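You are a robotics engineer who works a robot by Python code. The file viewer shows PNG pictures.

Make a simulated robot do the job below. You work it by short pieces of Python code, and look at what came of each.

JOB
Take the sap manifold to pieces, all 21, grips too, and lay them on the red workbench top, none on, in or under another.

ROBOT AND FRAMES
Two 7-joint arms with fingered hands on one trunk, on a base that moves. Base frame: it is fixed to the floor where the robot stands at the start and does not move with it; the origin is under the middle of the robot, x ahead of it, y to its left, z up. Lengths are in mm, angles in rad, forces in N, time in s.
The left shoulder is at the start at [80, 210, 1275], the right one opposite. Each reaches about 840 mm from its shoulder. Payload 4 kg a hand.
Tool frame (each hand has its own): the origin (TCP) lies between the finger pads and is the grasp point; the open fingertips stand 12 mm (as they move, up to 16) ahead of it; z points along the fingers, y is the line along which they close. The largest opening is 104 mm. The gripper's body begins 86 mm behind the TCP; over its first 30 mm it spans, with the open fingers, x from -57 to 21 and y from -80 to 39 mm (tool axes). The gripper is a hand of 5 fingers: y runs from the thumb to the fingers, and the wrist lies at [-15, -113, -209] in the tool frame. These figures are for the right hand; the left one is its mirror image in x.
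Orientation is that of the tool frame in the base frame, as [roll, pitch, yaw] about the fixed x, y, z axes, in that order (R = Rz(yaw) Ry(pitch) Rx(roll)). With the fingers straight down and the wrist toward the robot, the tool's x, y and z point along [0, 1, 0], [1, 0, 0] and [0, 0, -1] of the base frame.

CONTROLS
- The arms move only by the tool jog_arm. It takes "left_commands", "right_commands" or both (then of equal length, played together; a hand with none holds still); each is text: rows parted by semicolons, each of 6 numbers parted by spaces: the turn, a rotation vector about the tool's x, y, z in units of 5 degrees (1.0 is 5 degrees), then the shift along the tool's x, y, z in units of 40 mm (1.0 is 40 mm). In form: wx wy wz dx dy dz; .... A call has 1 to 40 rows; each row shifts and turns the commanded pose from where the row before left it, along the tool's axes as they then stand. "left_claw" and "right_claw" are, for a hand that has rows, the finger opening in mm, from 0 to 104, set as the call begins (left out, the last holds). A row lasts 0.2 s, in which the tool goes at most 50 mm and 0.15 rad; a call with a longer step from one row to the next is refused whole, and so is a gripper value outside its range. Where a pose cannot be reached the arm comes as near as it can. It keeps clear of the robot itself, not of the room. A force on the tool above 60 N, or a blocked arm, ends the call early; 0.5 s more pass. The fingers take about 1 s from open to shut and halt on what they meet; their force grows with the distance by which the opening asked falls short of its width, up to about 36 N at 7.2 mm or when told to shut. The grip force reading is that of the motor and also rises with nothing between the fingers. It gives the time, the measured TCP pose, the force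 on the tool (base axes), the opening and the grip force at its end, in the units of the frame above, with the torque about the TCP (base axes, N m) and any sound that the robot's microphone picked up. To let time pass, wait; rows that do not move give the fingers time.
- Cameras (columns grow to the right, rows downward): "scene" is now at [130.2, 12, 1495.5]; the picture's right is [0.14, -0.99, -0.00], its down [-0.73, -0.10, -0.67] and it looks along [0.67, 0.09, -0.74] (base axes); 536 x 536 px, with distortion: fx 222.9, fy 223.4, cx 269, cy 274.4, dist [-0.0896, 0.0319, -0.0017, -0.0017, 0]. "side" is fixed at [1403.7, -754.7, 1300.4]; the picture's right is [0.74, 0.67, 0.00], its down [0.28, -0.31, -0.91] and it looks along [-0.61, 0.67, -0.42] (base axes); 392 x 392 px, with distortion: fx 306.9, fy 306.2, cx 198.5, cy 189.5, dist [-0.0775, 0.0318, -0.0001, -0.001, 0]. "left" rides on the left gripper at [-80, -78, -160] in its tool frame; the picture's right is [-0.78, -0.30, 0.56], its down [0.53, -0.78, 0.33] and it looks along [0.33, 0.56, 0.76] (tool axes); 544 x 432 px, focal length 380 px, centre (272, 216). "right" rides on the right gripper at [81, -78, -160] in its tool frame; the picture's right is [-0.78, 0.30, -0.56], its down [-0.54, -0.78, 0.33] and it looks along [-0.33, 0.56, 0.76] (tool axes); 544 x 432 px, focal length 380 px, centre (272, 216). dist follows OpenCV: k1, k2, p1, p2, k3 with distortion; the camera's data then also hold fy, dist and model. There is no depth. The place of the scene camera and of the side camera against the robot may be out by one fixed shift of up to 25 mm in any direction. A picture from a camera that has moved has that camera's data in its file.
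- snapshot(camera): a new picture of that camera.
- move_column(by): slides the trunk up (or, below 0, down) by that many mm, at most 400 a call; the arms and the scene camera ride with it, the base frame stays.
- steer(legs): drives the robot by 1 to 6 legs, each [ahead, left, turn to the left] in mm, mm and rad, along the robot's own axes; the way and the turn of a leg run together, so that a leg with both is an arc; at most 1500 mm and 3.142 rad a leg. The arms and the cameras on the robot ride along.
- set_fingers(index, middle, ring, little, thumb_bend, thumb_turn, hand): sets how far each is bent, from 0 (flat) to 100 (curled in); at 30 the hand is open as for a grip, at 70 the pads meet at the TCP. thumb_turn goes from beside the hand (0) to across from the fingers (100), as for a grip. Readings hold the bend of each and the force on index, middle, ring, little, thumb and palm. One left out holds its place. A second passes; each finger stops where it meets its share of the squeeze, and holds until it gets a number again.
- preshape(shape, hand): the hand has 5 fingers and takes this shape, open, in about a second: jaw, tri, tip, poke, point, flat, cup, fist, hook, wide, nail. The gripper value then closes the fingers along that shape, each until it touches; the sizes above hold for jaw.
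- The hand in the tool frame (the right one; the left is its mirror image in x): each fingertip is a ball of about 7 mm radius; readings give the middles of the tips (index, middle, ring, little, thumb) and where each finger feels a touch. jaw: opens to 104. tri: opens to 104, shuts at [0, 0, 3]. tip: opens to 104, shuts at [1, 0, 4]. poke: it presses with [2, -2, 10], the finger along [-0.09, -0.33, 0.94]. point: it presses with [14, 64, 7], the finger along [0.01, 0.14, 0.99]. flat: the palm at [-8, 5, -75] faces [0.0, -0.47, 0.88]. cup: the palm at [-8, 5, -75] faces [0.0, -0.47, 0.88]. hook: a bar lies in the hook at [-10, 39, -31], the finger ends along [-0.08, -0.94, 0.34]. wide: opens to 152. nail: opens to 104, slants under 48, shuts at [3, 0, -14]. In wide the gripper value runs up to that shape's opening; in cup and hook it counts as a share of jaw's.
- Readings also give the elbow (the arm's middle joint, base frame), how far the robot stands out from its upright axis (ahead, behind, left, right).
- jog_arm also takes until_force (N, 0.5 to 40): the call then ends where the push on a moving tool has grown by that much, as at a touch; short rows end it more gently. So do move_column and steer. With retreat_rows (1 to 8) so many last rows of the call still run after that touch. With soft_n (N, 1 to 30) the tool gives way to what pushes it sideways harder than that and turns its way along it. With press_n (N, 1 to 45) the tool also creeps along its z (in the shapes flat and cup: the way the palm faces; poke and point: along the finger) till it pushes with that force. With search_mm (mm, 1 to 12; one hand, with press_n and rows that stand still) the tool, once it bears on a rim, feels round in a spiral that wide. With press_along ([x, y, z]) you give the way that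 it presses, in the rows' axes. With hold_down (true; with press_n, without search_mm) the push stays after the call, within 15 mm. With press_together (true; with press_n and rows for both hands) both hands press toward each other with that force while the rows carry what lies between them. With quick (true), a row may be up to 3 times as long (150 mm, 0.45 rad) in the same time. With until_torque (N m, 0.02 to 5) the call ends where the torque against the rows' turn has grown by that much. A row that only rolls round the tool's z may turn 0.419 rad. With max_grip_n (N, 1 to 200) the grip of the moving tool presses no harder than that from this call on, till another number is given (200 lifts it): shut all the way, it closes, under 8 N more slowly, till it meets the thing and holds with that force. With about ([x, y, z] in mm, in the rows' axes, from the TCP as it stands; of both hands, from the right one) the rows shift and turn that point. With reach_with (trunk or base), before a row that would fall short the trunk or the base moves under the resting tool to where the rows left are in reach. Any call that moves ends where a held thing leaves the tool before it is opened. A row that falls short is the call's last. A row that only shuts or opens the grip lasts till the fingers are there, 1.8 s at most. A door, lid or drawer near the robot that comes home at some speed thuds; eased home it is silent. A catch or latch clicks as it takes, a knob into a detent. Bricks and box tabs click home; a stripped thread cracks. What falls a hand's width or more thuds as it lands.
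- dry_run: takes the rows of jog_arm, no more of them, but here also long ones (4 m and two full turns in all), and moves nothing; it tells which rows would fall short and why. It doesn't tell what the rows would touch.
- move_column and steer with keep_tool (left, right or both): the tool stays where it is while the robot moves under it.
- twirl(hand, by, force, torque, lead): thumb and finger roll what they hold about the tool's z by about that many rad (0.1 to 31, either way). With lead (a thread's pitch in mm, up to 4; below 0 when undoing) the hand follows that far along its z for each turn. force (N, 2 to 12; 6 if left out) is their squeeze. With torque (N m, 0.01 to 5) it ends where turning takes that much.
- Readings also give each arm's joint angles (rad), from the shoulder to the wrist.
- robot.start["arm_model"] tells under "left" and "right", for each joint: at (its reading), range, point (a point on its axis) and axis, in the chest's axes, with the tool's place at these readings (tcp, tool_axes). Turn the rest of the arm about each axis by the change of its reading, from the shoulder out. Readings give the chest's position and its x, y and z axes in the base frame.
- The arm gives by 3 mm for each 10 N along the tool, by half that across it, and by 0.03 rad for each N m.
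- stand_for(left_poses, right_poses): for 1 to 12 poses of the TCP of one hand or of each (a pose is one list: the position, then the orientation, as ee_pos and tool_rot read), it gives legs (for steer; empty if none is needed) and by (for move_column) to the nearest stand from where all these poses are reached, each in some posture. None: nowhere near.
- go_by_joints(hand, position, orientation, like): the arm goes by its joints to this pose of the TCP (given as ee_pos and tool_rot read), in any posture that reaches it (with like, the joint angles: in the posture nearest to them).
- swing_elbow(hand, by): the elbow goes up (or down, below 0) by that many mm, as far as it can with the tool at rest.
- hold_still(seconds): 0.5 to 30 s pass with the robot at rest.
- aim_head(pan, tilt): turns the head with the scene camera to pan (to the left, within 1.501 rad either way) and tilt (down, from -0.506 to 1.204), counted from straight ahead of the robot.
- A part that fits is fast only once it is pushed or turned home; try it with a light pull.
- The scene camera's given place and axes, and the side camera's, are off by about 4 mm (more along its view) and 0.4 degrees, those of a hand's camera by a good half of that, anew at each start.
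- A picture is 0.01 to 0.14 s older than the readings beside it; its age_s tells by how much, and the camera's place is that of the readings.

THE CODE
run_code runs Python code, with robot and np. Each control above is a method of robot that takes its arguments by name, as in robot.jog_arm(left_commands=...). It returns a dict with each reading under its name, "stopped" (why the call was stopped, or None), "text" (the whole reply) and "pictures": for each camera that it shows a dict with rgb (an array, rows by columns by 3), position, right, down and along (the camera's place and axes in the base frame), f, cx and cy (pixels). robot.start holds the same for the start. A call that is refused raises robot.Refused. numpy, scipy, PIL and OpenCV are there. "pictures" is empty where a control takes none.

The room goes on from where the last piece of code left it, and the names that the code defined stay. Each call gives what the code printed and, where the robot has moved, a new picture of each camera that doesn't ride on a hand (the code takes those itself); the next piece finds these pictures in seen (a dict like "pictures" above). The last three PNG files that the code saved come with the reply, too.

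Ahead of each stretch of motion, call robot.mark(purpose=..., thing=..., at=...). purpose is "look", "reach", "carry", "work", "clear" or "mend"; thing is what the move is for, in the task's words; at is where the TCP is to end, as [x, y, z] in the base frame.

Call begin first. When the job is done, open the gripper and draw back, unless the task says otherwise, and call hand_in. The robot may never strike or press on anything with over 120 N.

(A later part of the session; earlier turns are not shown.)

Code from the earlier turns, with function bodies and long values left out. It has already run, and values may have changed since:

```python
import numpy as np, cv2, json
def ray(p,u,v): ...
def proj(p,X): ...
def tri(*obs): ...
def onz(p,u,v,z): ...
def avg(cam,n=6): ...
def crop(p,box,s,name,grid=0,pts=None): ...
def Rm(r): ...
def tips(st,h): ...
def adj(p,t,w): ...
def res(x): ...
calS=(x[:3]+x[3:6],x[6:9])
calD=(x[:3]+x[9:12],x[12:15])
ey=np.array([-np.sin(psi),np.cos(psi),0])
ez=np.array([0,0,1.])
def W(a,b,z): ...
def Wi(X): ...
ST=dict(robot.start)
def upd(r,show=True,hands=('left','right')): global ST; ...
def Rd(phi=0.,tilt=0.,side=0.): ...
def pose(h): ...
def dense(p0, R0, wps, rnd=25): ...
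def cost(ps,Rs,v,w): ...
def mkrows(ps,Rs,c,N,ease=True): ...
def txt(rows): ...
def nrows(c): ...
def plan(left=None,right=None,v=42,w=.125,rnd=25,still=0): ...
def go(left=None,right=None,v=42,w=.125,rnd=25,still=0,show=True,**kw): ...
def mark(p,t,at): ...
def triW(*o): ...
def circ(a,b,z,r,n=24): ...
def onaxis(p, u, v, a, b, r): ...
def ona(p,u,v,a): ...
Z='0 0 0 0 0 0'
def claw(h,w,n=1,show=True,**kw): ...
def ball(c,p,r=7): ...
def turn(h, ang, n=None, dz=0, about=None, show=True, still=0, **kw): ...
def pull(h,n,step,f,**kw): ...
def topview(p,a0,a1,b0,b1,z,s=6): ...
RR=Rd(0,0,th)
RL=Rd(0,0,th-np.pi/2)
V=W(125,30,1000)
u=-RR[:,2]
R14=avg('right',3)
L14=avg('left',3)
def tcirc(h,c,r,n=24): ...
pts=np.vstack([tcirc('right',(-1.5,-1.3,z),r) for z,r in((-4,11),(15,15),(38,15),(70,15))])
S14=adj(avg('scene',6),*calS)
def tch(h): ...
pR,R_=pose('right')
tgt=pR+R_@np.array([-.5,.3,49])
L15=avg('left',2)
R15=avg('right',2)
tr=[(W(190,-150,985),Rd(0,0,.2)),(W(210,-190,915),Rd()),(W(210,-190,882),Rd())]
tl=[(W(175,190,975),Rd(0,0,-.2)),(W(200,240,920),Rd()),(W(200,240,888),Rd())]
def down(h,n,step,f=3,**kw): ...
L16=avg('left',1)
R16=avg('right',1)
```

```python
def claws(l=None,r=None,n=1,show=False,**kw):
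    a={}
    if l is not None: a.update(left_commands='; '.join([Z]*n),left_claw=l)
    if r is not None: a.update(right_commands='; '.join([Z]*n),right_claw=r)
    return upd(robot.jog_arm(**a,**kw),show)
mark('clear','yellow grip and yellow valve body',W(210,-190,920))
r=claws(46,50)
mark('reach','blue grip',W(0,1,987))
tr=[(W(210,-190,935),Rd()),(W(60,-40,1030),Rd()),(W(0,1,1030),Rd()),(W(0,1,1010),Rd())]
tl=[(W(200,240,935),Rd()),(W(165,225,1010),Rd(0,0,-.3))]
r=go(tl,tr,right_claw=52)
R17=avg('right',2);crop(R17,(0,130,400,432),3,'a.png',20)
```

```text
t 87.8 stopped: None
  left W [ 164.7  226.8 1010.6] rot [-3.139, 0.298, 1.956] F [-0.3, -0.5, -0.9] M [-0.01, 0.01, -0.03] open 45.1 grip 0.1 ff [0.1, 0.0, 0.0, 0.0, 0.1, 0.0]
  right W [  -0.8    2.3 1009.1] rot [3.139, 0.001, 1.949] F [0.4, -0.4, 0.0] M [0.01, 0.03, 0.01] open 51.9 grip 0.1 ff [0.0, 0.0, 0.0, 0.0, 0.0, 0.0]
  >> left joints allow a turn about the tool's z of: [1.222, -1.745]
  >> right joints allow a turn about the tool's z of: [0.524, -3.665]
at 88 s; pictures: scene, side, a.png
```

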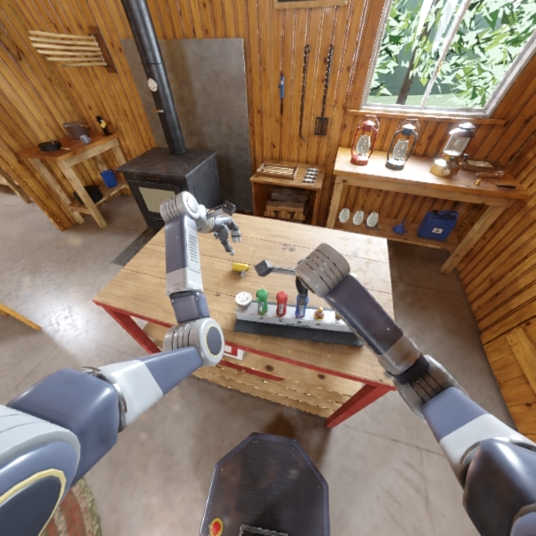

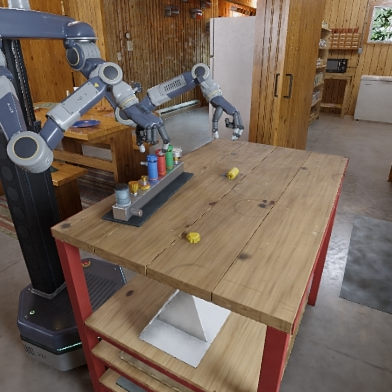

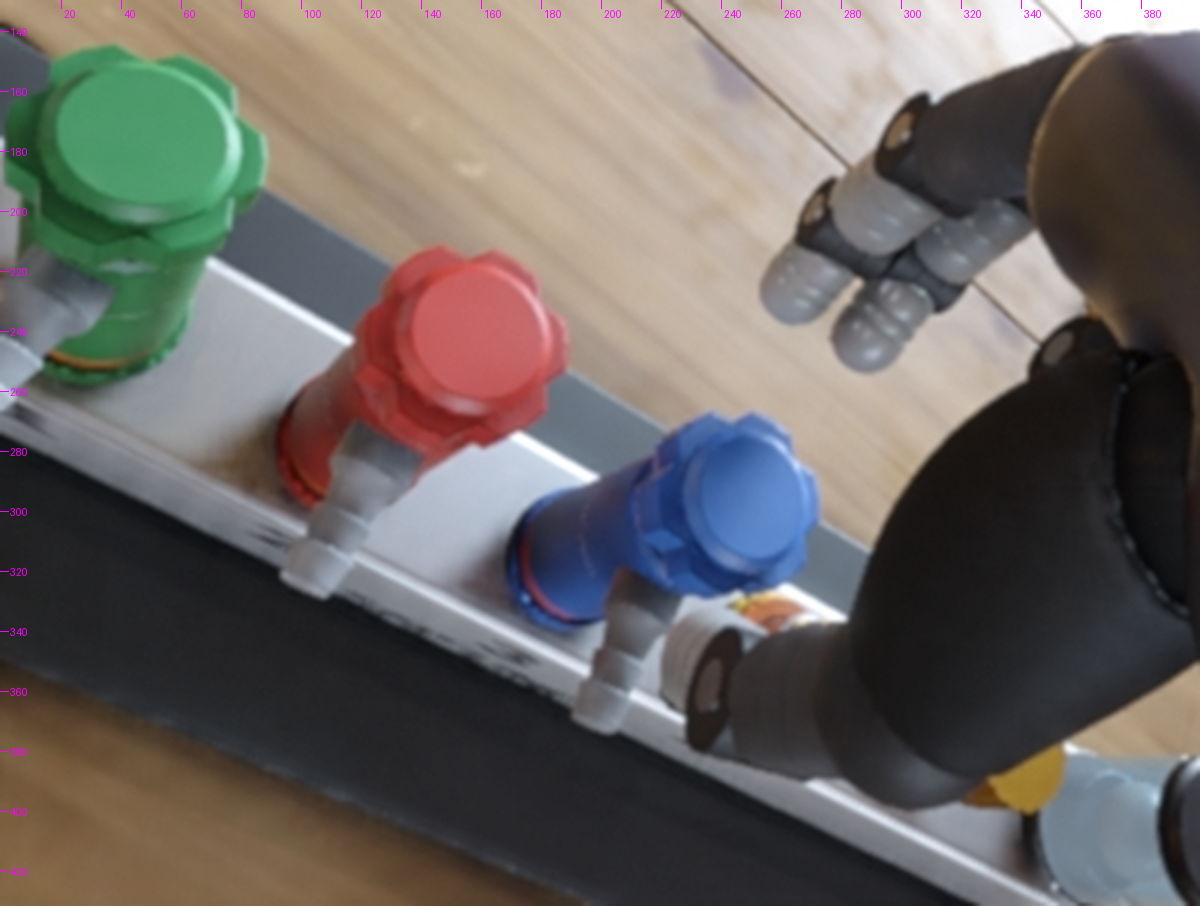

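```python
print('blue',Wi(onz(R17,248.5,295.5,991.5)),'red',Wi(onz(R17,159,239.5,991.5)),'green',Wi(onz(R17,46,174,991.5)))
r=go(right=[(W(0,1,987.5),Rd())],v=25,show=False)
mark('work','blue grip',W(0,1,1020))
r=claw('right',0,3,max_grip_n=24);tch('right')
r=pull('right',8,4,20)
R18=avg('right',2);crop(R18,(100,150,400,432),3.5,'a.png',20)
D8=adj(avg('side',3),*calD)
crop(D8,(95,125,200,232),10,'b.png',10)
```

```text
blue [ -2.7   1.  991.5] red [ -0.8  56.8 991.5] green [ -1.1 113.2 991.5]
t 91.5 stopped: None
  right W [  0.9  -0.6 988.1] rot [-3.14, 0.002, 1.958] F [-0.1, 1.0, -0.1] M [0.04, -0.01, -0.01] open 21.3 grip 17.1 ff [8.9, 11.0, 0.1, 0.0, 18.6, 0.0]
  >> right joints allow a turn about the tool's z of: [0.524, -3.665]
  >> heard: pop
  tips [[8.6, 12.8, 3.9], [-9.0, 16.9, 4.1], [-1.2, -23.4, 2.9]] touch [[7.0, 9.9, 3.7], [-8.3, 13.0, 4.5], None, None, [-2.0, -18.9, 2.9]]
t 93.6 stopped: None
  right W [   1.4   -1.2 1020.7] rot [-3.14, 0.002, 1.958] F [-0.7, -0.2, -0.5] M [0.02, -0.02, -0.01] open 22.3 grip 16.9 ff [8.6, 8.4, 0.0, 0.0, 14.8, 0.0]
  >> right joints allow a turn about the tool's z of: [0.524, -3.665]
  tips [[9.4, 13.8, 4.2], [-9.1, 17.2, 2.8], [0.4, -23.5, 2.9]] touch [[6.4, 9.7, 3.6], [-7.1, 12.9, 2.5], None, None, [-1.0, -18.8, 2.6]]
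at 94 s; pictures: scene, side, a.png, b.png
```

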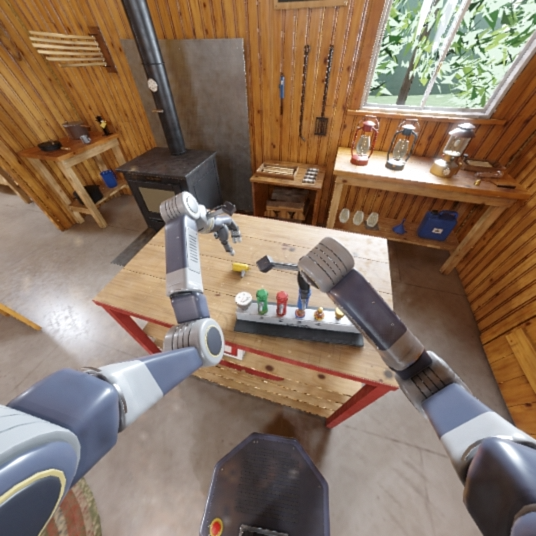

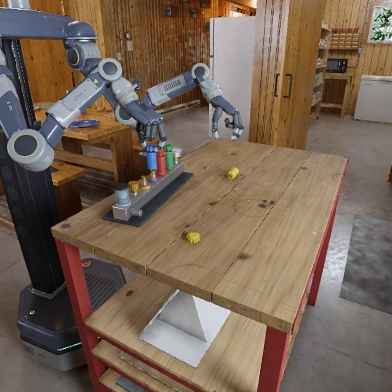

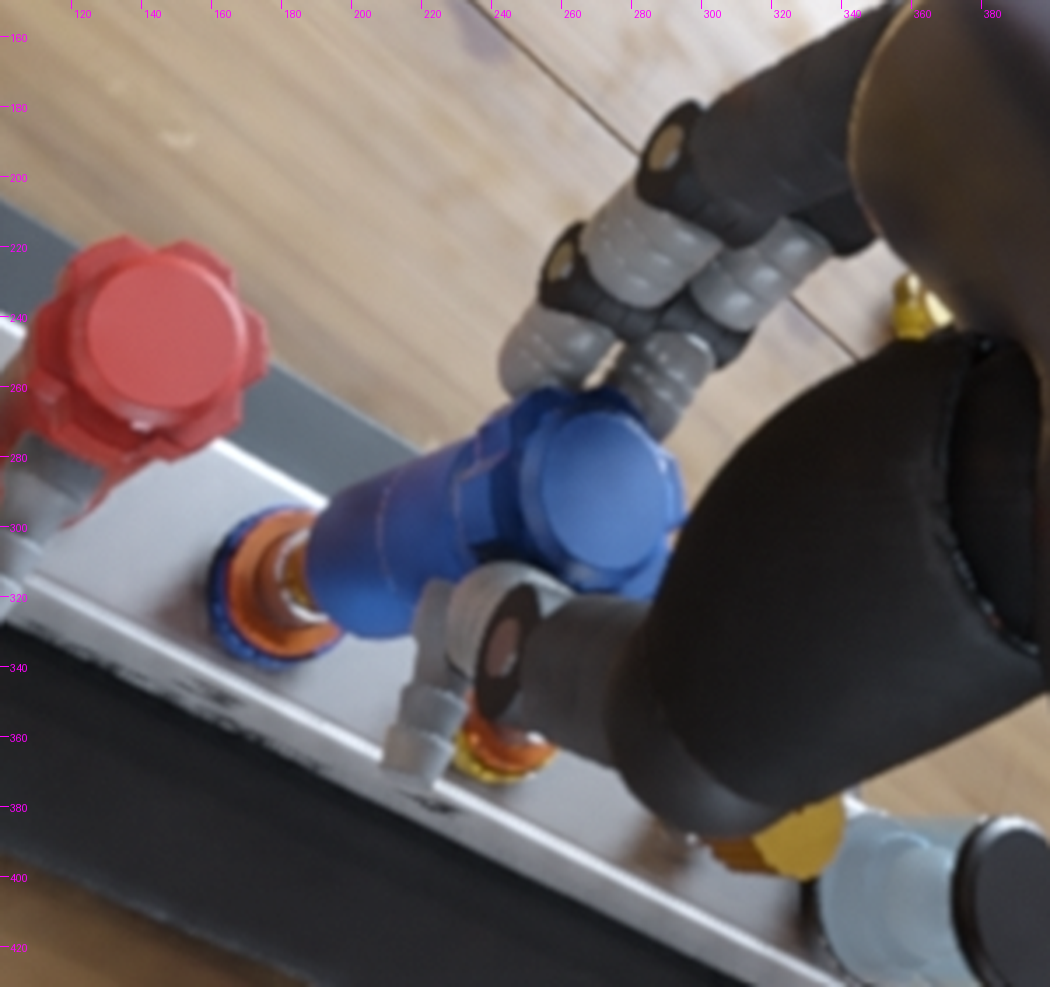

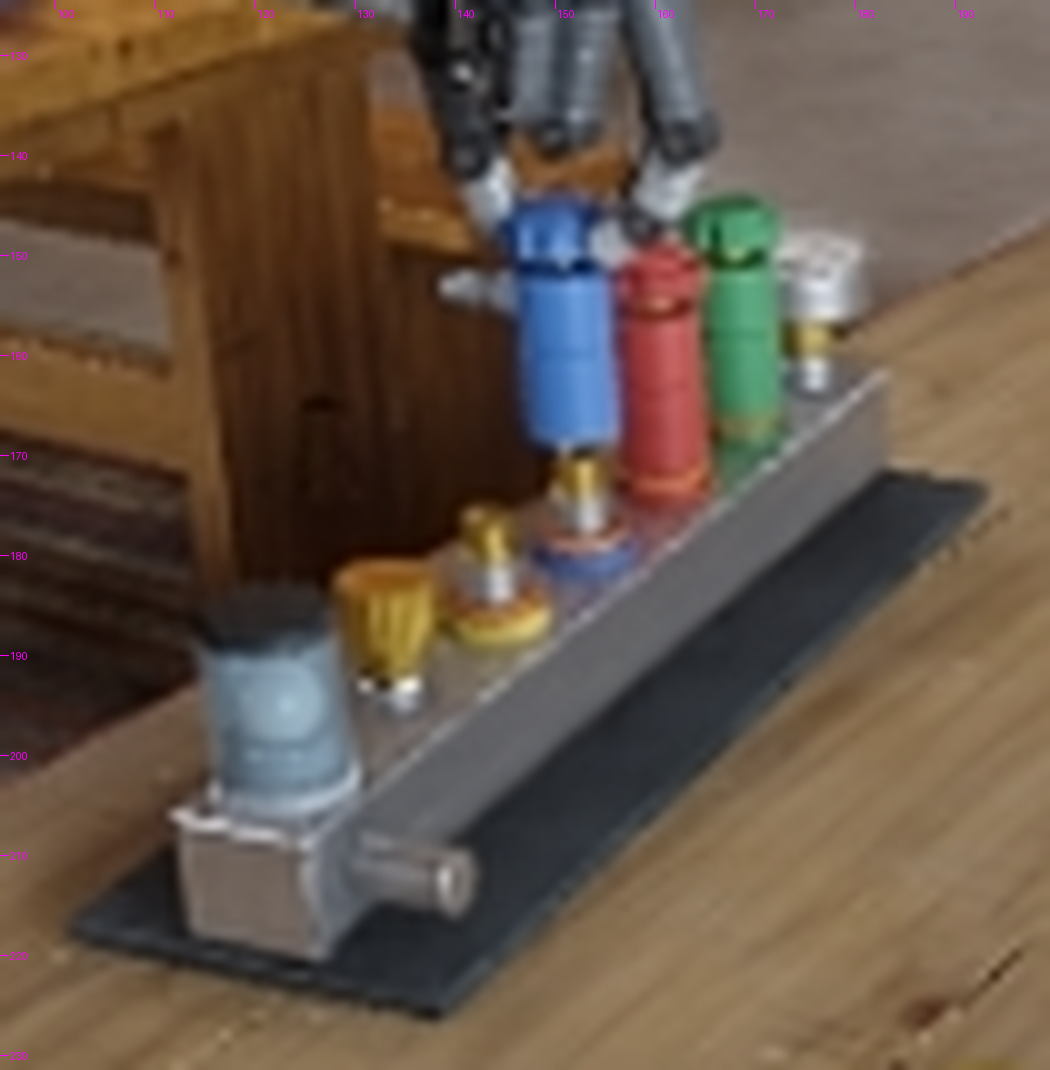

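```python
def to_vise(b,name):
    mark('carry',name+' valve',V+52*u)
    p,_=pose('right')
    tr=[(W(5,b,1042),Rd()),(W(70,(b-7)/2,1048),Rd(0,0,.25)),(V+52*u,RR)]
    tl=[(V-90*RL[:,2]+15*ey,Rd(0,0,-.65)),(V-50*RL[:,2],RL)]
    go(tl,tr,left_claw=58)
    return look_vise()
def look_vise(c=(-3,-2.5)):
    L=avg('left',1);R=avg('right',1)
    pts=np.vstack([tcirc('right',(c[0],c[1],z),r) for z,r in((14,14),(37,14),(66,14))])
    crop(L,(240,190,440,370),4.5,'a.png',20,pts)
    crop(R,(170,230,320,390),5,'b.png',20,pts)
    tch('right');return L,R
Lv,Rv=to_vise(0,'blue')
```

```text
t 95.9 stopped: None
  left W [ 123.9   67.1 1036.2] rot [-3.139, 0.789, 1.945] F [-0.1, 0.2, -0.3] M [0.01, 0.0, 0.01] open 56.2 grip 0.2 ff [0.0, 0.0, 0.0, 0.0, 0.0, 0.0]
  right W [ 123.3   -7.4 1036.6] rot [-3.14, -0.785, 1.949] F [0.9, -0.2, -1.1] M [-0.01, 0.03, 0.01] open 22.2 grip 16.4 ff [7.2, 8.9, 0.0, 0.1, 15.0, 0.0]
  >> left joints allow a turn about the tool's z of: [1.571, -2.094]
  >> right joints allow a turn about the tool's z of: [2.094, -1.571]
  tips [[8.4, 14.4, 3.2], [-9.0, 16.8, 3.7], [-0.6, -23.0, 2.1]] touch [[7.3, 9.7, 3.4], [-7.2, 12.8, 3.0], None, None, [-1.4, -18.1, 3.5]]
at 96 s; pictures: scene, side, a.png, b.png
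```

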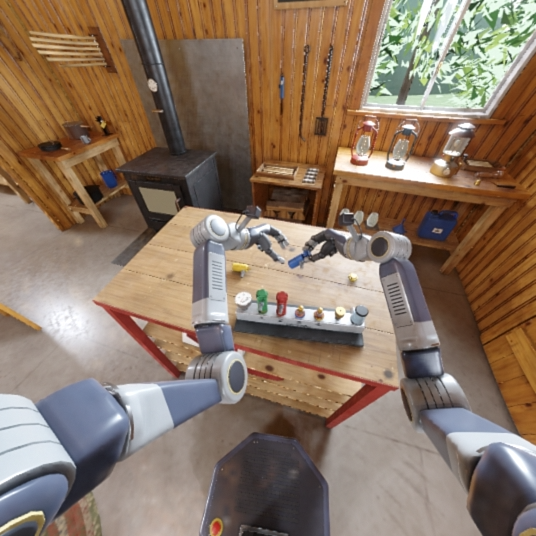

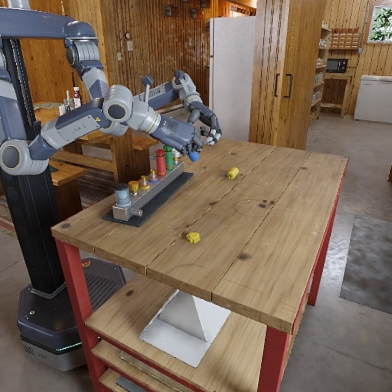

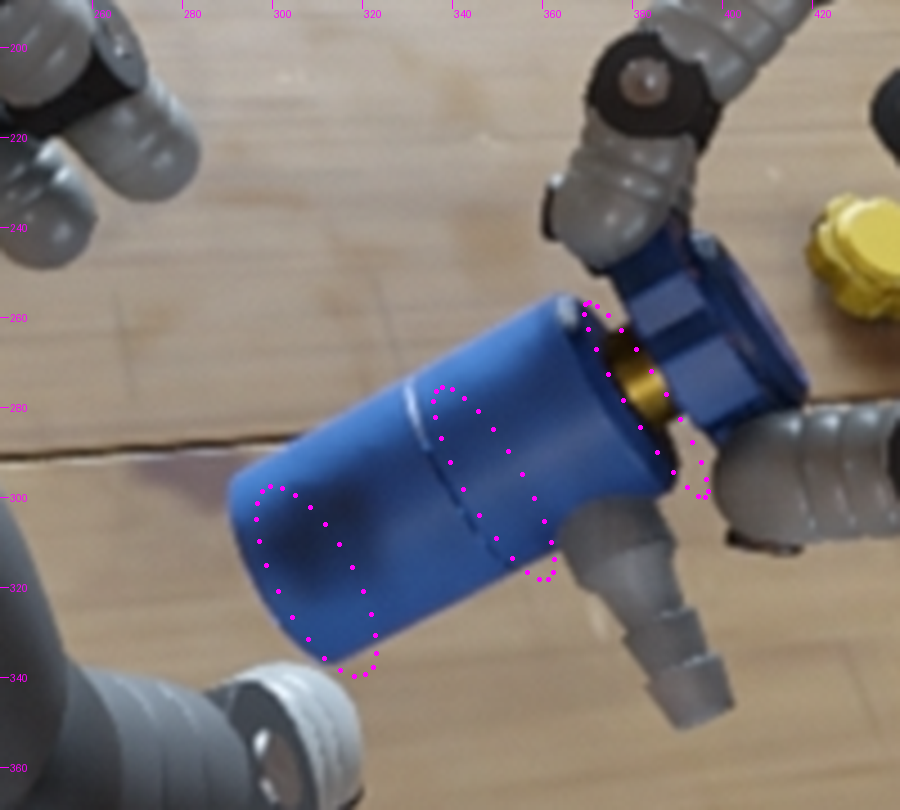

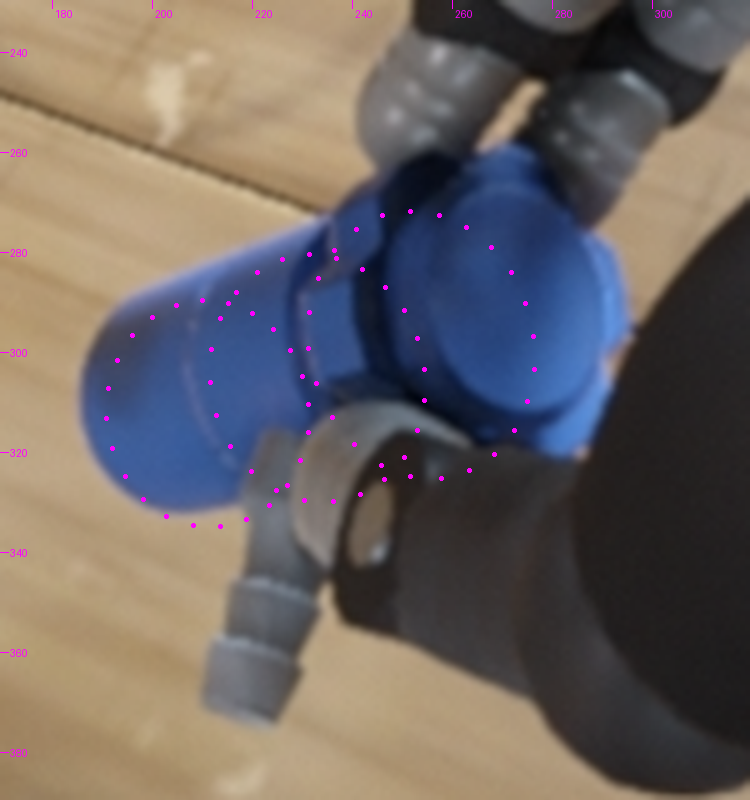

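```python
def split(name,c):
    pR,R_=pose('right')
    tgt=pR+R_@np.array(c,float)
    mark('reach',name+' valve body',tgt)
    go(left=[(tgt,RL)],v=28,show=False)
    claw('left',0,3,max_grip_n=28);tch('left')
    mark('work',name+' grip',pR+28*u)
    r=pull('right',6,4.5,22);tch('left')
    L=avg('left',1);crop(L,(150,130,480,400),3,'a.png',20)
    return r
r=split('blue',(1,1,51.5))
```

```text
t 99.2 stopped: None
  left W [ 127.    27.  1000.6] rot [3.132, 0.786, 1.948] F [1.8, 2.0, -0.9] M [-0.04, 0.08, 0.1] open 13.1 grip 28.2 ff [15.0, 15.3, 0.0, 0.0, 26.5, 0.0]
  >> left joints allow a turn about the tool's z of: [1.571, -1.92]
  tips [[-10.1, 11.2, 4.8], [5.0, 11.6, 2.5], [-0.8, -23.1, 2.7]] touch [[-10.0, 8.4, 1.9], [5.7, 8.4, 2.0], None, None, [-1.8, -19.5, -0.7]]
t 101.6 stopped: None
  right W [ 123.2  -24.7 1053.6] rot [-3.14, -0.785, 1.949] F [-0.3, -0.1, -0.1] M [0.01, -0.01, -0.02] open 21.4 grip 17.6 ff [7.8, 8.7, 0.0, 0.0, 15.0, 0.0]
  >> right joints allow a turn about the tool's z of: [2.094, -1.745]
  >> heard: pop
  tips [[9.4, 14.1, 4.1], [-9.8, 17.1, 3.6], [-0.8, -23.2, 2.2]] touch [[7.1, 10.0, 4.3], [-7.7, 12.6, 3.9], None, None, [-1.9, -17.9, 2.5]]
  tips [[-11.7, 11.4, 5.7], [11.9, 10.2, 4.0], [-1.6, -22.9, 2.3]] touch [[-11.3, 7.9, 1.7], [11.4, 5.6, 2.4], None, None, [-2.3, -18.5, -0.9]]
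at 102 s; pictures: scene, side, a.png
```

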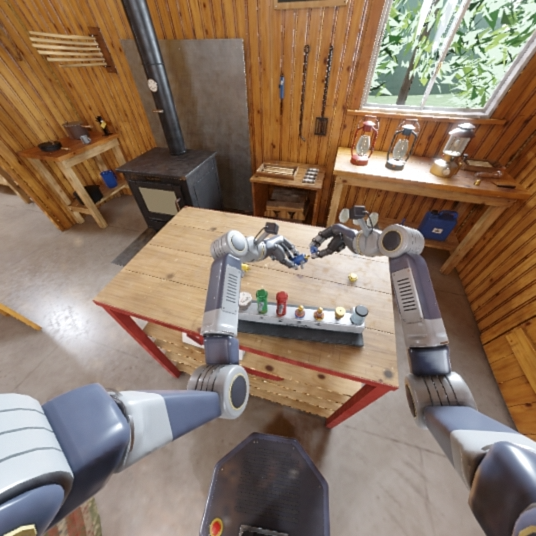

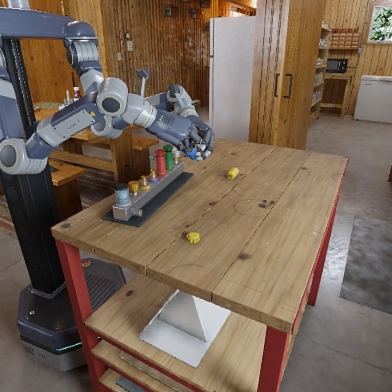

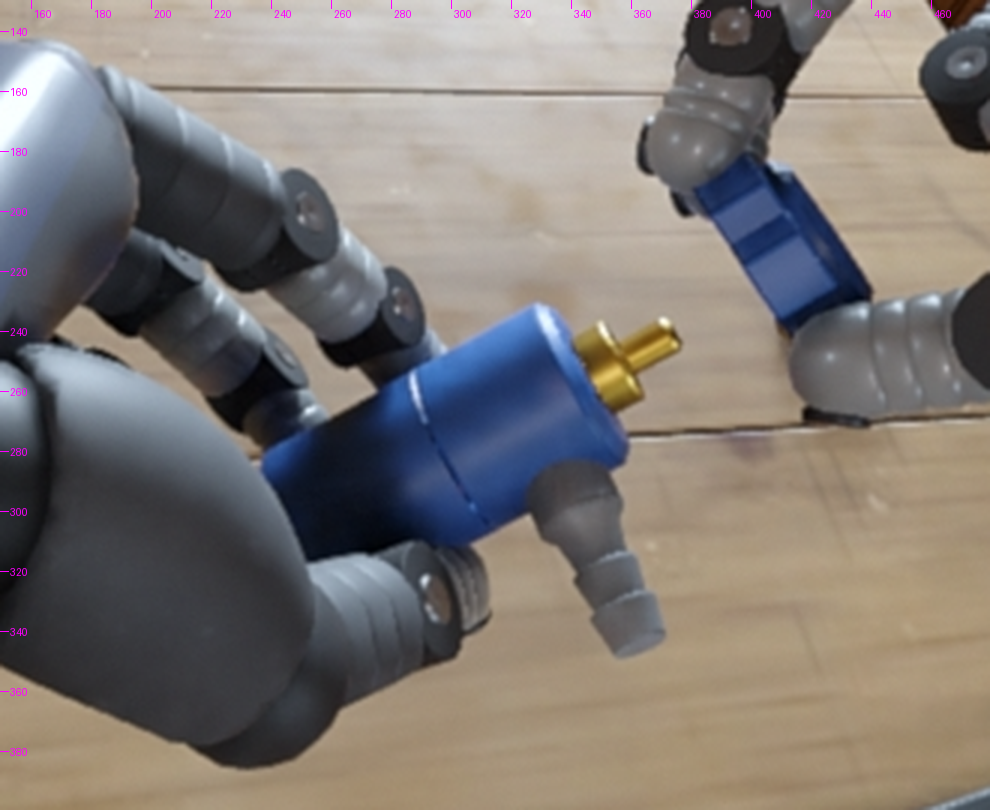

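```python
def place_pair(name,g,b,zl=880):
    mark('carry',name+' grip and '+name+' valve body',W(*g,872))
    tr=[(W(g[0]-20,g[1]+25,985),Rd(0,0,.2)),(W(*g,915),Rd()),(W(*g,878),Rd())]
    tl=[(W(b[0]-15,b[1]-50,975),Rd(0,0,-.2)),(W(*b,920),Rd()),(W(*b,zl+5.5),Rd())]
    go(tl,tr,show=False)
    pl,_=pose('left');pr,_=pose('right')
    dl=(pl[2]-(zl-2))/3;dr=(pr[2]-870.8)/3
    r=upd(robot.jog_arm(left_commands='; '.join(['0 0 0 0 0 %.4f'%(dl/40)]*3),right_commands='; '.join(['0 0 0 0 0 %.4f'%(dr/40)]*3),until_force=4))
    tch('left');tch('right')
place_pair('blue',(210,-130),(200,340),zl=875)
L16=avg('left',1);R16=avg('right',1)
crop(L16,(150,130,544,432),2.5,'a.png',20)
crop(R16,(100,150,400,432),2.5,'b.png',20)
```

```text
t 106.2 stopped: None
  left W [198.4 338.8 872.2] rot [-3.14, -0.004, 1.954] F [0.3, 0.2, 2.0] M [-0.06, -0.02, 0.0] open 12.1 grip 27.7 ff [15.0, 13.9, 0.0, 0.0, 25.4, 0.0]
  right W [ 210.8 -129.7  871.9] rot [3.139, -0.002, 1.948] F [-0.3, 0.9, 2.9] M [-0.03, 0.0, -0.01] open 22.1 grip 21.4 ff [8.2, 12.0, 0.1, 0.1, 15.8, 0.1]
  >> left joints allow a turn about the tool's z of: [0.698, -1.222]
  >> right joints allow a turn about the tool's z of: [0.873, -0.698]
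  tips [[-8.8, 10.1, 3.8], [6.2, 10.6, 4.9], [-1.4, -22.2, 2.0]] touch [[-8.2, 6.7, 1.7], [6.6, 6.8, 2.3], None, None, [-1.3, -18.2, -1.8]]
  tips [[7.2, 13.5, 4.1], [-9.8, 17.1, 3.6], [-0.4, -23.1, 2.5]] touch [[6.4, 10.6, 4.0], [-8.3, 12.8, 5.4], None, None, [-0.9, -17.0, 3.2]]
at 106 s; pictures: scene, side, a.png, b.png
```

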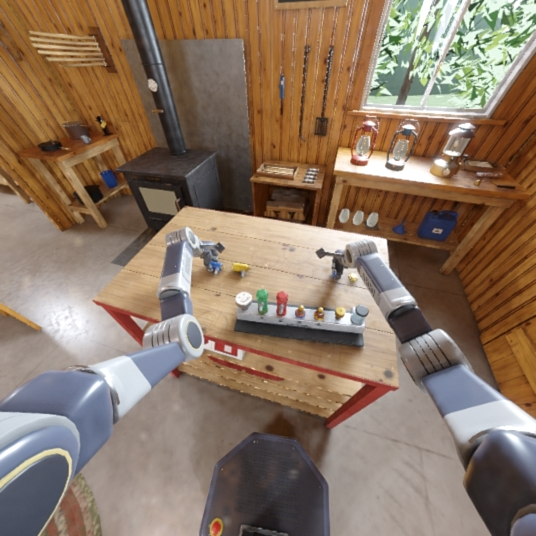

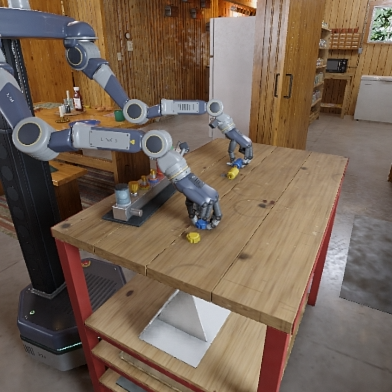

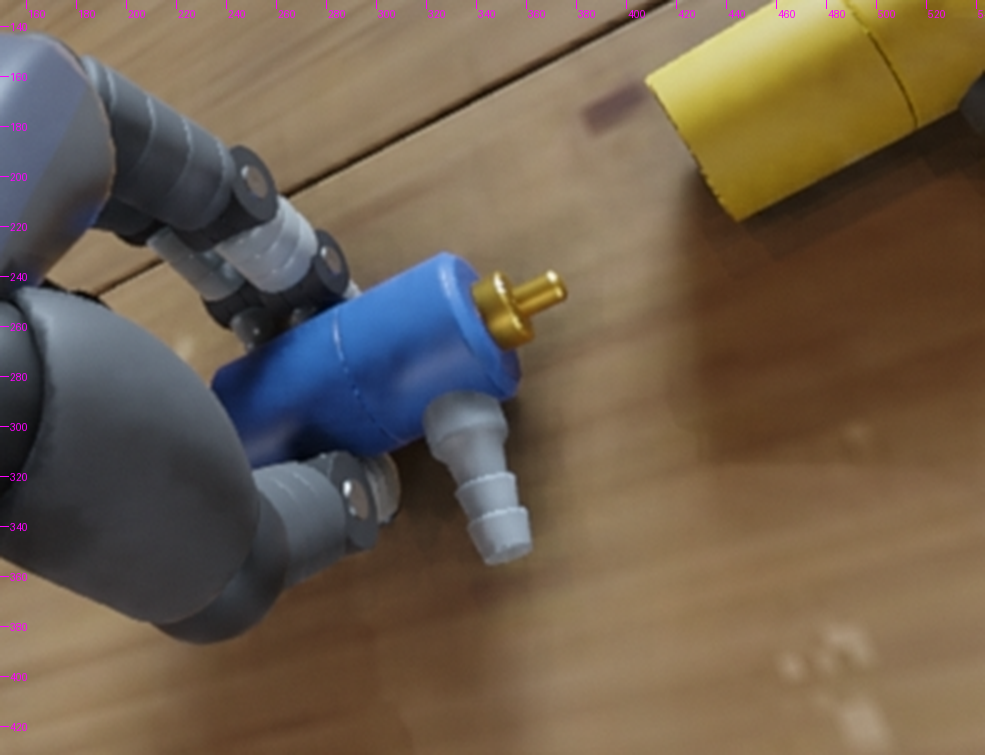

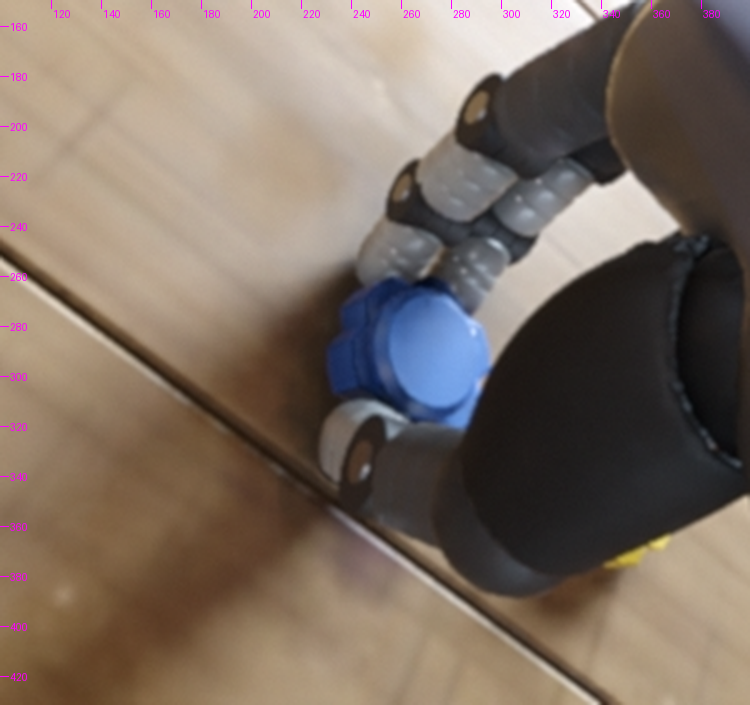

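```python
def next_valve(prev,name,b):
    pl,_=pose('left');pr,_=pose('right');wl=Wi(pl);wr=Wi(pr)
    mark('clear',prev+' grip and '+prev+' valve body',pr+60*ez)
    claws(46,50)
    mark('reach',name+' grip',W(-.5,b,987.5))
    tr=[(pr+65*ez,Rd()),(W(65,b-45,1030),Rd()),(W(-.5,b,1032),Rd()),(W(-.5,b,1005),Rd())]
    tl=[(pl+60*ez,Rd()),(W(160,250,1010),Rd(0,0,-.35))]
    go(tl,tr,right_claw=52,show=False)
    go(right=[(W(-.5,b,987.5),Rd())],v=25)
    mark('work',name+' valve',W(-.5,b,1020))
    claw('right',0,3,max_grip_n=22);tch('right')
    r=pull('right',7,4.6,20)
    R=avg('right',1);crop(R,(100,150,400,432),3,'a.png',20)
next_valve('blue','red',57)
```

```text
t 111.2 stopped: None
  right W [ -1.3  57.4 987.2] rot [-3.139, 0.0, 1.947] F [-1.1, 0.3, -0.2] M [-0.04, -0.03, -0.01] open 52.7 grip 0.1 ff [0.0, 0.0, 0.0, 0.1, 0.1, 0.2]
  >> right joints allow a turn about the tool's z of: [0.524, -3.142]
t 113.4 stopped: None
  right W [ -1.5  57.7 987.3] rot [-3.139, 0.0, 1.947] F [0.1, 0.3, 0.4] M [0.02, -0.02, 0.01] open 22.7 grip 15.4 ff [6.3, 8.5, 0.0, 0.1, 14.0, 0.0]
  >> right joints allow a turn about the tool's z of: [0.524, -3.142]
  >> heard: pop
  tips [[9.3, 15.4, 4.3], [-8.5, 19.1, 4.7], [-0.1, -22.0, 2.9]] touch [[6.9, 11.8, 3.5], [-8.7, 15.2, 3.8], None, None, [-1.4, -16.9, 2.5]]
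t 116.0 stopped: None
  right W [  -2.6   57.6 1019.6] rot [-3.139, 0.0, 1.947] F [-0.5, -0.4, -1.9] M [-0.02, 0.02, 0.0] open 21.8 grip 15.3 ff [6.7, 9.1, 0.0, 0.0, 13.2, 0.1]
  >> right joints allow a turn about the tool's z of: [0.524, -2.967]
  tips [[7.8, 15.0, 4.7], [-8.6, 19.5, 4.0], [-1.5, -22.1, 3.4]] touch [[6.7, 10.9, 4.1], [-6.3, 14.9, 3.9], None, None, [-2.1, -16.9, 2.8]]
at 116 s; pictures: scene, side, a.png
```

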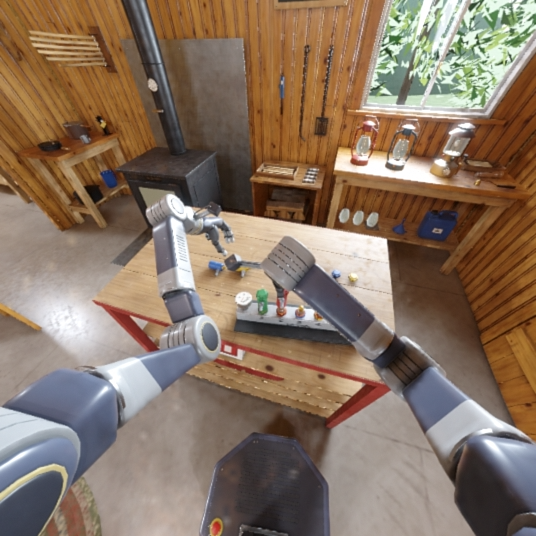

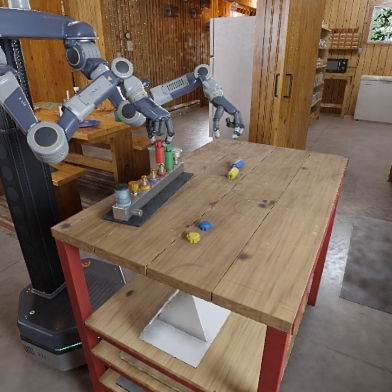

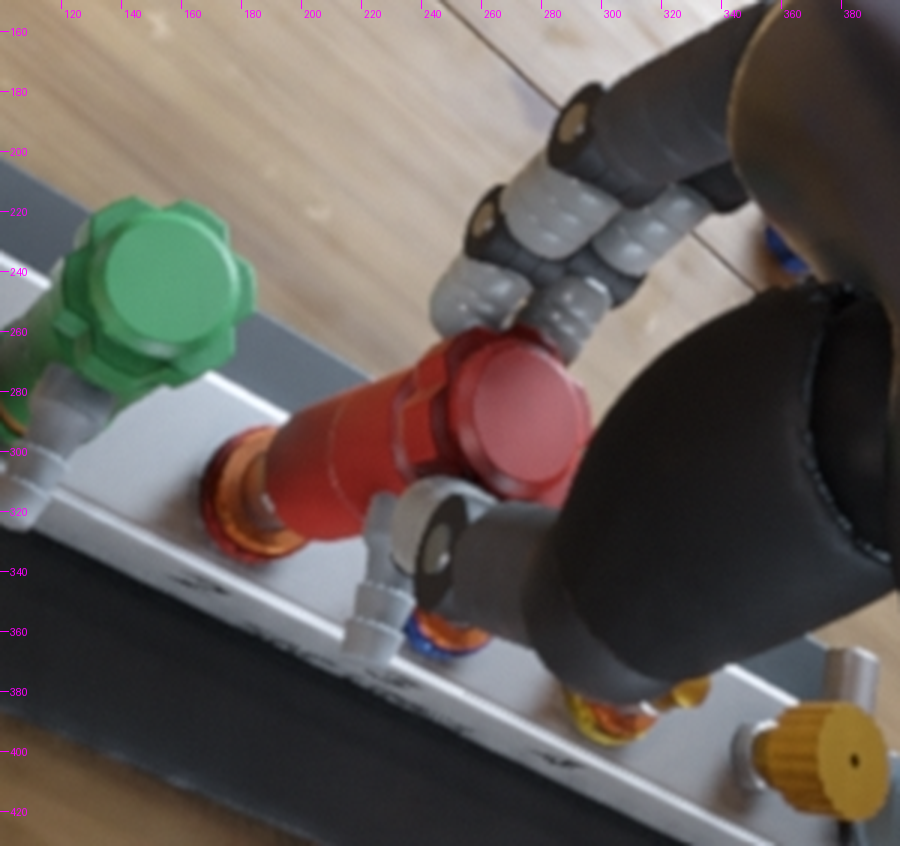

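```python
Lv,Rv=to_vise(57,'red')
```

```text
t 118.9 stopped: None
  left W [ 125.3   67.  1037.1] rot [-3.138, 0.788, 1.954] F [-0.2, -0.4, 0.0] M [-0.01, -0.03, 0.04] open 56.4 grip 0.0 ff [0.0, 0.1, 0.0, 0.1, 0.0, 0.0]
  right W [ 124.8   -6.  1035.7] rot [3.135, -0.786, 1.958] F [0.3, -0.8, -0.9] M [0.0, 0.05, -0.02] open 21.6 grip 15.8 ff [6.3, 8.4, 0.0, 0.0, 13.8, 0.0]
  >> left joints allow a turn about the tool's z of: [1.571, -2.094]
  >> right joints allow a turn about the tool's z of: [2.094, -1.571]
  tips [[9.3, 15.8, 4.0], [-10.4, 19.6, 4.4], [-0.4, -20.4, 2.9]] touch [[7.2, 11.0, 3.5], [-7.6, 15.7, 3.0], None, None, [-1.1, -16.2, 3.0]]
at 119 s; pictures: scene, side, a.png, b.png
```

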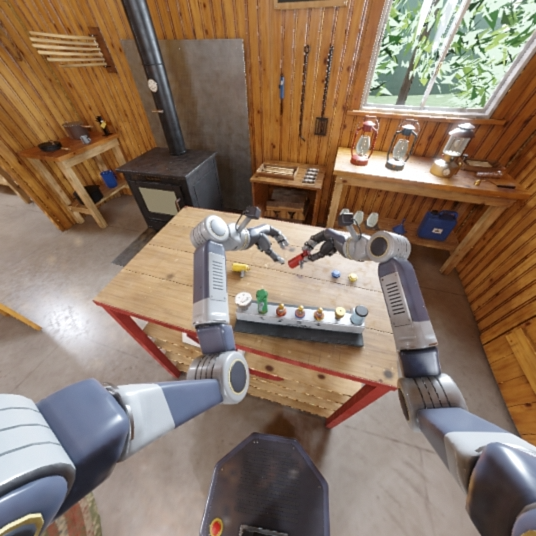

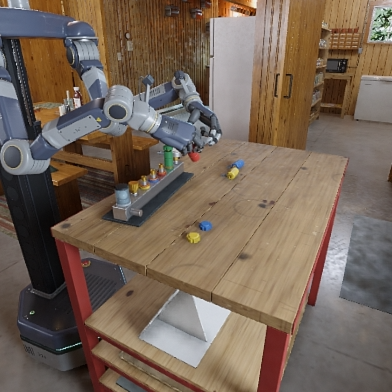

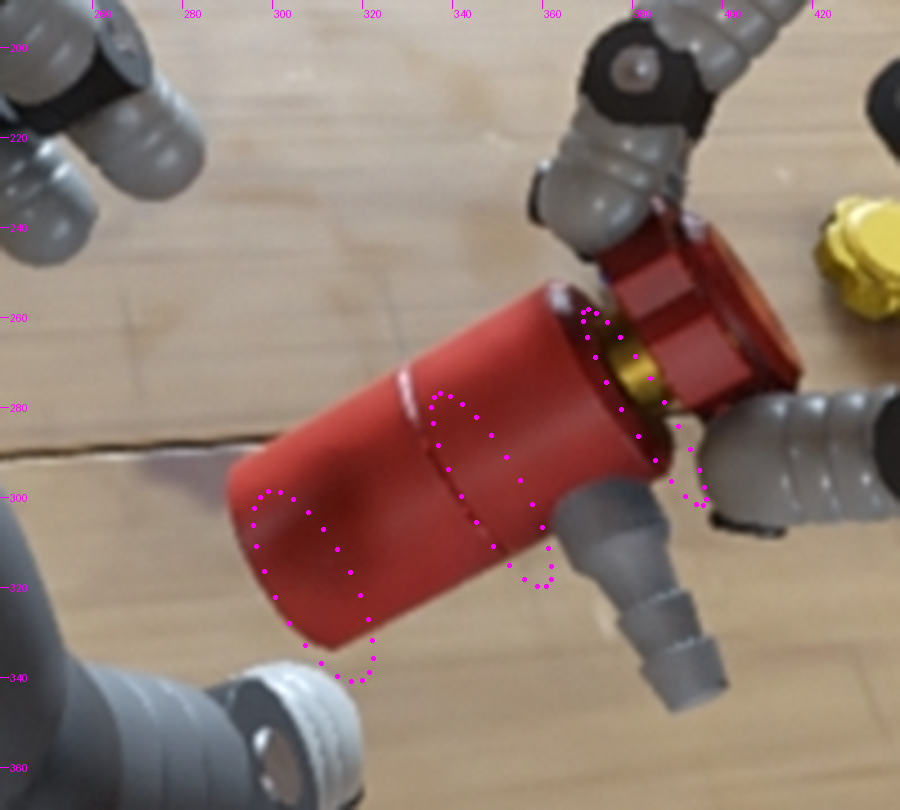

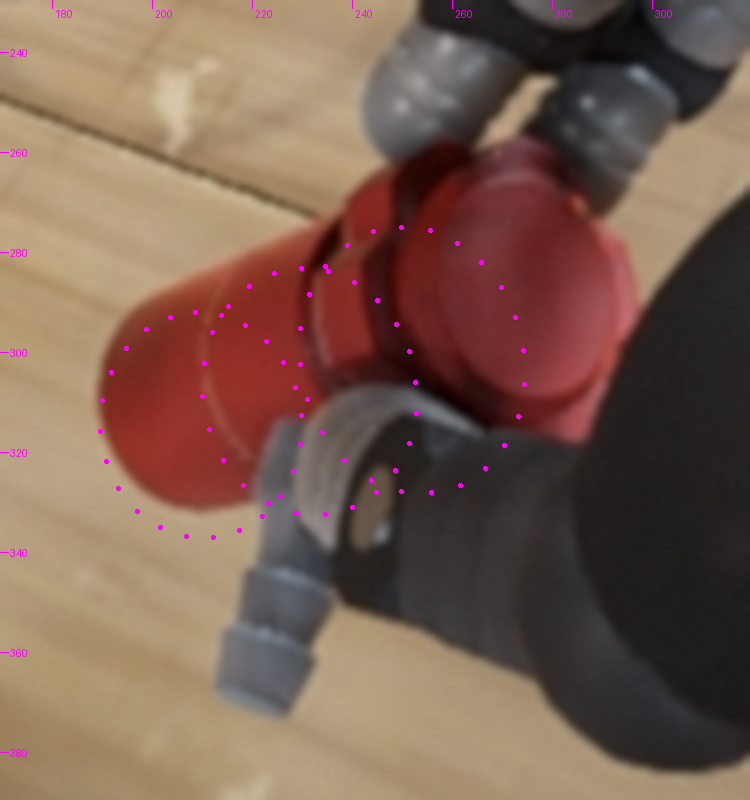

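```python
r=split('red',(3,2,51))
def body_z():
    t=ST['left_touch'];f=ST['left_fingertips'];zs=[]
    for i in (0,1,4):
        if t[i] is None: continue
        d=np.array(t[i])-np.array(f[i]);d[0]=0;d/=np.linalg.norm(d);zs.append(t[i][2]+14*d[2])
    print('  body centre z',np.round(zs,1));return float(np.mean(zs))
zc=body_z()
if 'pop' in r['text'] and ST['left_opening']>8 and ST['right_opening']>15:
    place_pair('red',(210,-70),(110,245),zl=861.5+max(zc+14,12))
```

```text
t 121.9 stopped: None
  left W [ 126.3   31.2 1001.4] rot [3.136, 0.79, 1.947] F [-0.9, 1.8, 0.8] M [-0.07, -0.04, 0.08] open 16.5 grip 28.4 ff [15.5, 8.7, 0.0, 0.0, 24.0, 0.0]
  >> left joints allow a turn about the tool's z of: [1.571, -1.92]
  tips [[-9.6, 15.9, 4.6], [7.9, 17.0, 3.5], [-0.3, -20.2, 3.0]] touch [[-8.9, 12.8, 5.9], [8.1, 11.7, 4.9], None, None, [0.7, -15.8, 5.0]]
t 123.4 stopped: None
  right W [ 126.8  -25.3 1055.5] rot [3.137, -0.785, 1.958] F [0.3, -0.5, 0.8] M [0.02, -0.02, 0.0] open 21.5 grip 15.8 ff [6.8, 9.1, 0.0, 0.0, 13.6, 0.0]
  >> right joints allow a turn about the tool's z of: [2.094, -1.571]
  >> heard: pop
  tips [[7.9, 15.1, 3.8], [-8.3, 18.9, 3.9], [-1.1, -20.5, 3.1]] touch [[5.4, 11.5, 3.7], [-6.9, 14.7, 3.7], None, None, [-2.6, -16.9, 2.4]]
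  tips [[-11.5, 13.3, 4.1], [7.6, 16.0, 2.8], [2.5, -19.4, 3.9]] touch [[-11.2, 9.5, 6.0], [7.7, 11.9, 4.0], None, None, [1.7, -16.1, 4.7]]
  body centre z [12.3  7.9  8. ]
t 127.3 stopped: None
  left W [111.4 246.9 884.8] rot [3.141, -0.002, 1.953] F [-0.7, -0.2, -0.8] M [0.04, -0.01, 0.0] open 14.5 grip 28.2 ff [14.3, 10.6, 0.1, 0.0, 25.8, 0.0]
  right W [209.2 -67.8 871.9] rot [-3.14, -0.004, 1.953] F [-0.7, -0.5, 1.8] M [0.01, -0.03, 0.01] open 21.7 grip 15.6 ff [6.0, 10.2, 0.0, 0.0, 13.2, 0.0]
  >> left joints allow a turn about the tool's z of: [1.745, -1.92]
  >> right joints allow a turn about the tool's z of: [0.698, -0.873]
  tips [[-10.5, 13.8, 4.5], [9.5, 14.2, 3.4], [1.1, -19.6, 3.3]] touch [[-9.8, 10.9, 5.9], [9.7, 10.5, 5.1], None, None, [0.1, -14.8, 5.2]]
  tips [[8.9, 14.9, 3.9], [-8.3, 18.9, 3.9], [0.4, -21.4, 3.1]] touch [[6.6, 10.6, 4.0], [-8.3, 14.5, 5.2], None, None, [-1.7, -16.2, 3.5]]
at 127 s; pictures: scene, side, a.png
```

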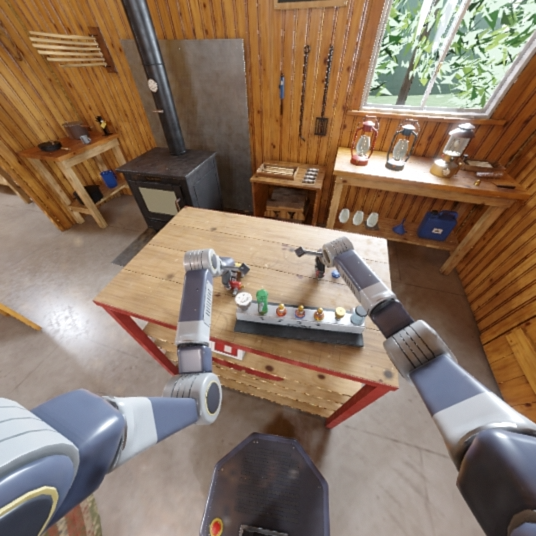

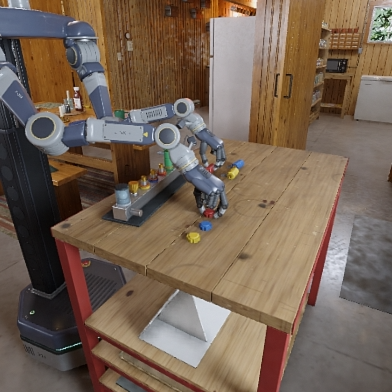

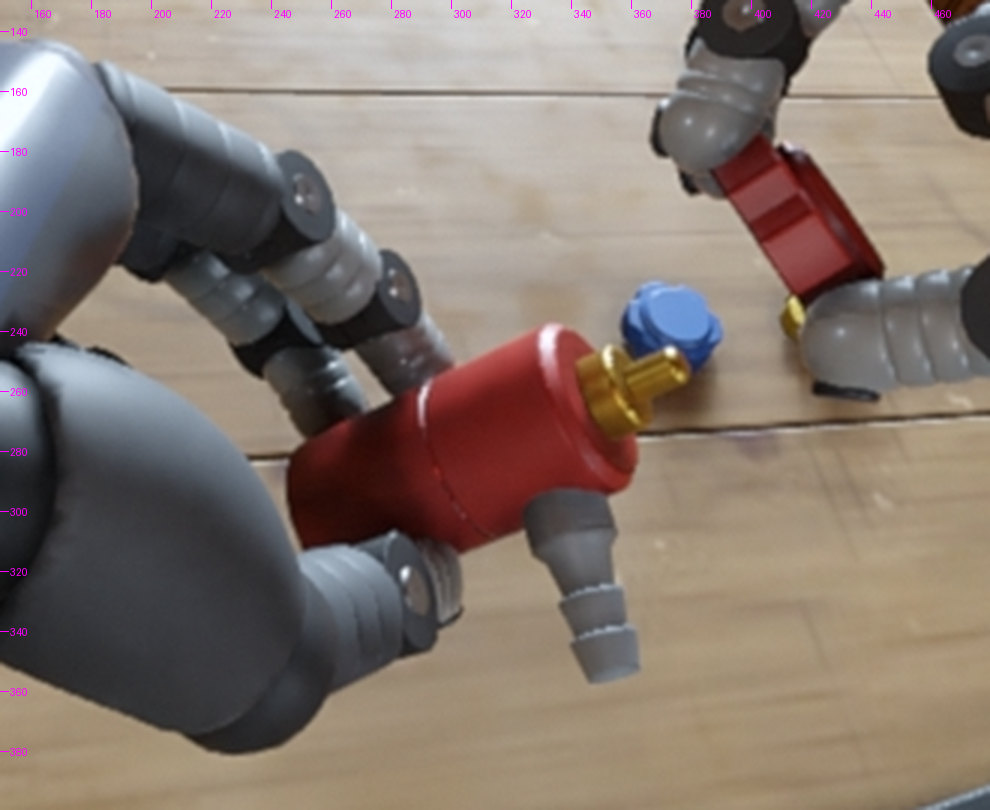

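```python
def next_valve(prev,name,b):
    pl,_=pose('left');pr,_=pose('right');wl=Wi(pl);wr=Wi(pr)
    mark('clear',prev+' grip and '+prev+' valve body',pr+60*ez)
    claws(46,50)
    mark('reach',name+' grip',W(-.5,b,987.5))
    tr=[(pr+65*ez,Rd()),(W(65,b-45,1030),Rd()),(W(-.5,b,1032),Rd()),(W(-.5,b,1005),Rd())]
    tl=[(pl+60*ez,Rd()),(W(140,290,985),Rd(0,0,-.45))]
    print(robot.dry_run(**plan(tl,tr))['text'].split('\n')[0])
    go(tl,tr,right_claw=52,show=False)
    go(right=[(W(-.5,b,987.5),Rd())],v=25)
    mark('work',name+' valve',W(-.5,b,1020))
    claw('right',0,3,max_grip_n=22);tch('right')
    r=pull('right',7,4.6,20)
    R=avg('right',1);crop(R,(100,150,400,432),3,'a.png',20)
next_valve('red','green',113)
```

```text
every row is in reach
t 133.0 stopped: None
  right W [ -1.  115.7 988. ] rot [3.141, 0.002, 1.952] F [-0.7, 0.5, -0.2] M [-0.05, -0.01, 0.01] open 52.2 grip 0.1 ff [0.0, 0.1, 0.1, 0.1, 0.0, 0.1]
  >> right joints allow a turn about the tool's z of: [0.698, -2.793]
  >> heard: pop
t 135.1 stopped: None
  right W [ -1.1 115.5 987.7] rot [3.141, 0.002, 1.952] F [-0.1, -0.4, 1.2] M [-0.02, 0.02, -0.01] open 24.7 grip 15.3 ff [6.0, 8.7, 0.0, 0.0, 13.2, 0.1]
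  >> right joints allow a turn about the tool's z of: [0.698, -2.793]
  tips [[8.9, 15.3, 2.9], [-8.9, 20.1, 4.1], [0.4, -21.4, 2.9]] touch [[6.0, 10.8, 2.2], [-7.1, 14.2, 3.9], None, None, [-1.8, -17.2, 2.6]]
t 136.8 stopped: None
  right W [  -2.5  114.4 1018.9] rot [3.141, 0.002, 1.952] F [-0.5, -0.9, 0.1] M [0.01, 0.01, 0.01] open 22.8 grip 14.9 ff [6.5, 9.3, 0.0, 0.1, 13.2, 0.1]
  >> right joints allow a turn about the tool's z of: [0.524, -2.793]
  tips [[8.0, 14.3, 4.2], [-8.9, 20.1, 4.1], [-0.5, -22.1, 2.4]] touch [[6.1, 11.0, 3.9], [-7.1, 15.3, 3.6], None, None, [-1.8, -17.1, 2.8]]
at 137 s; pictures: scene, side, a.png
```

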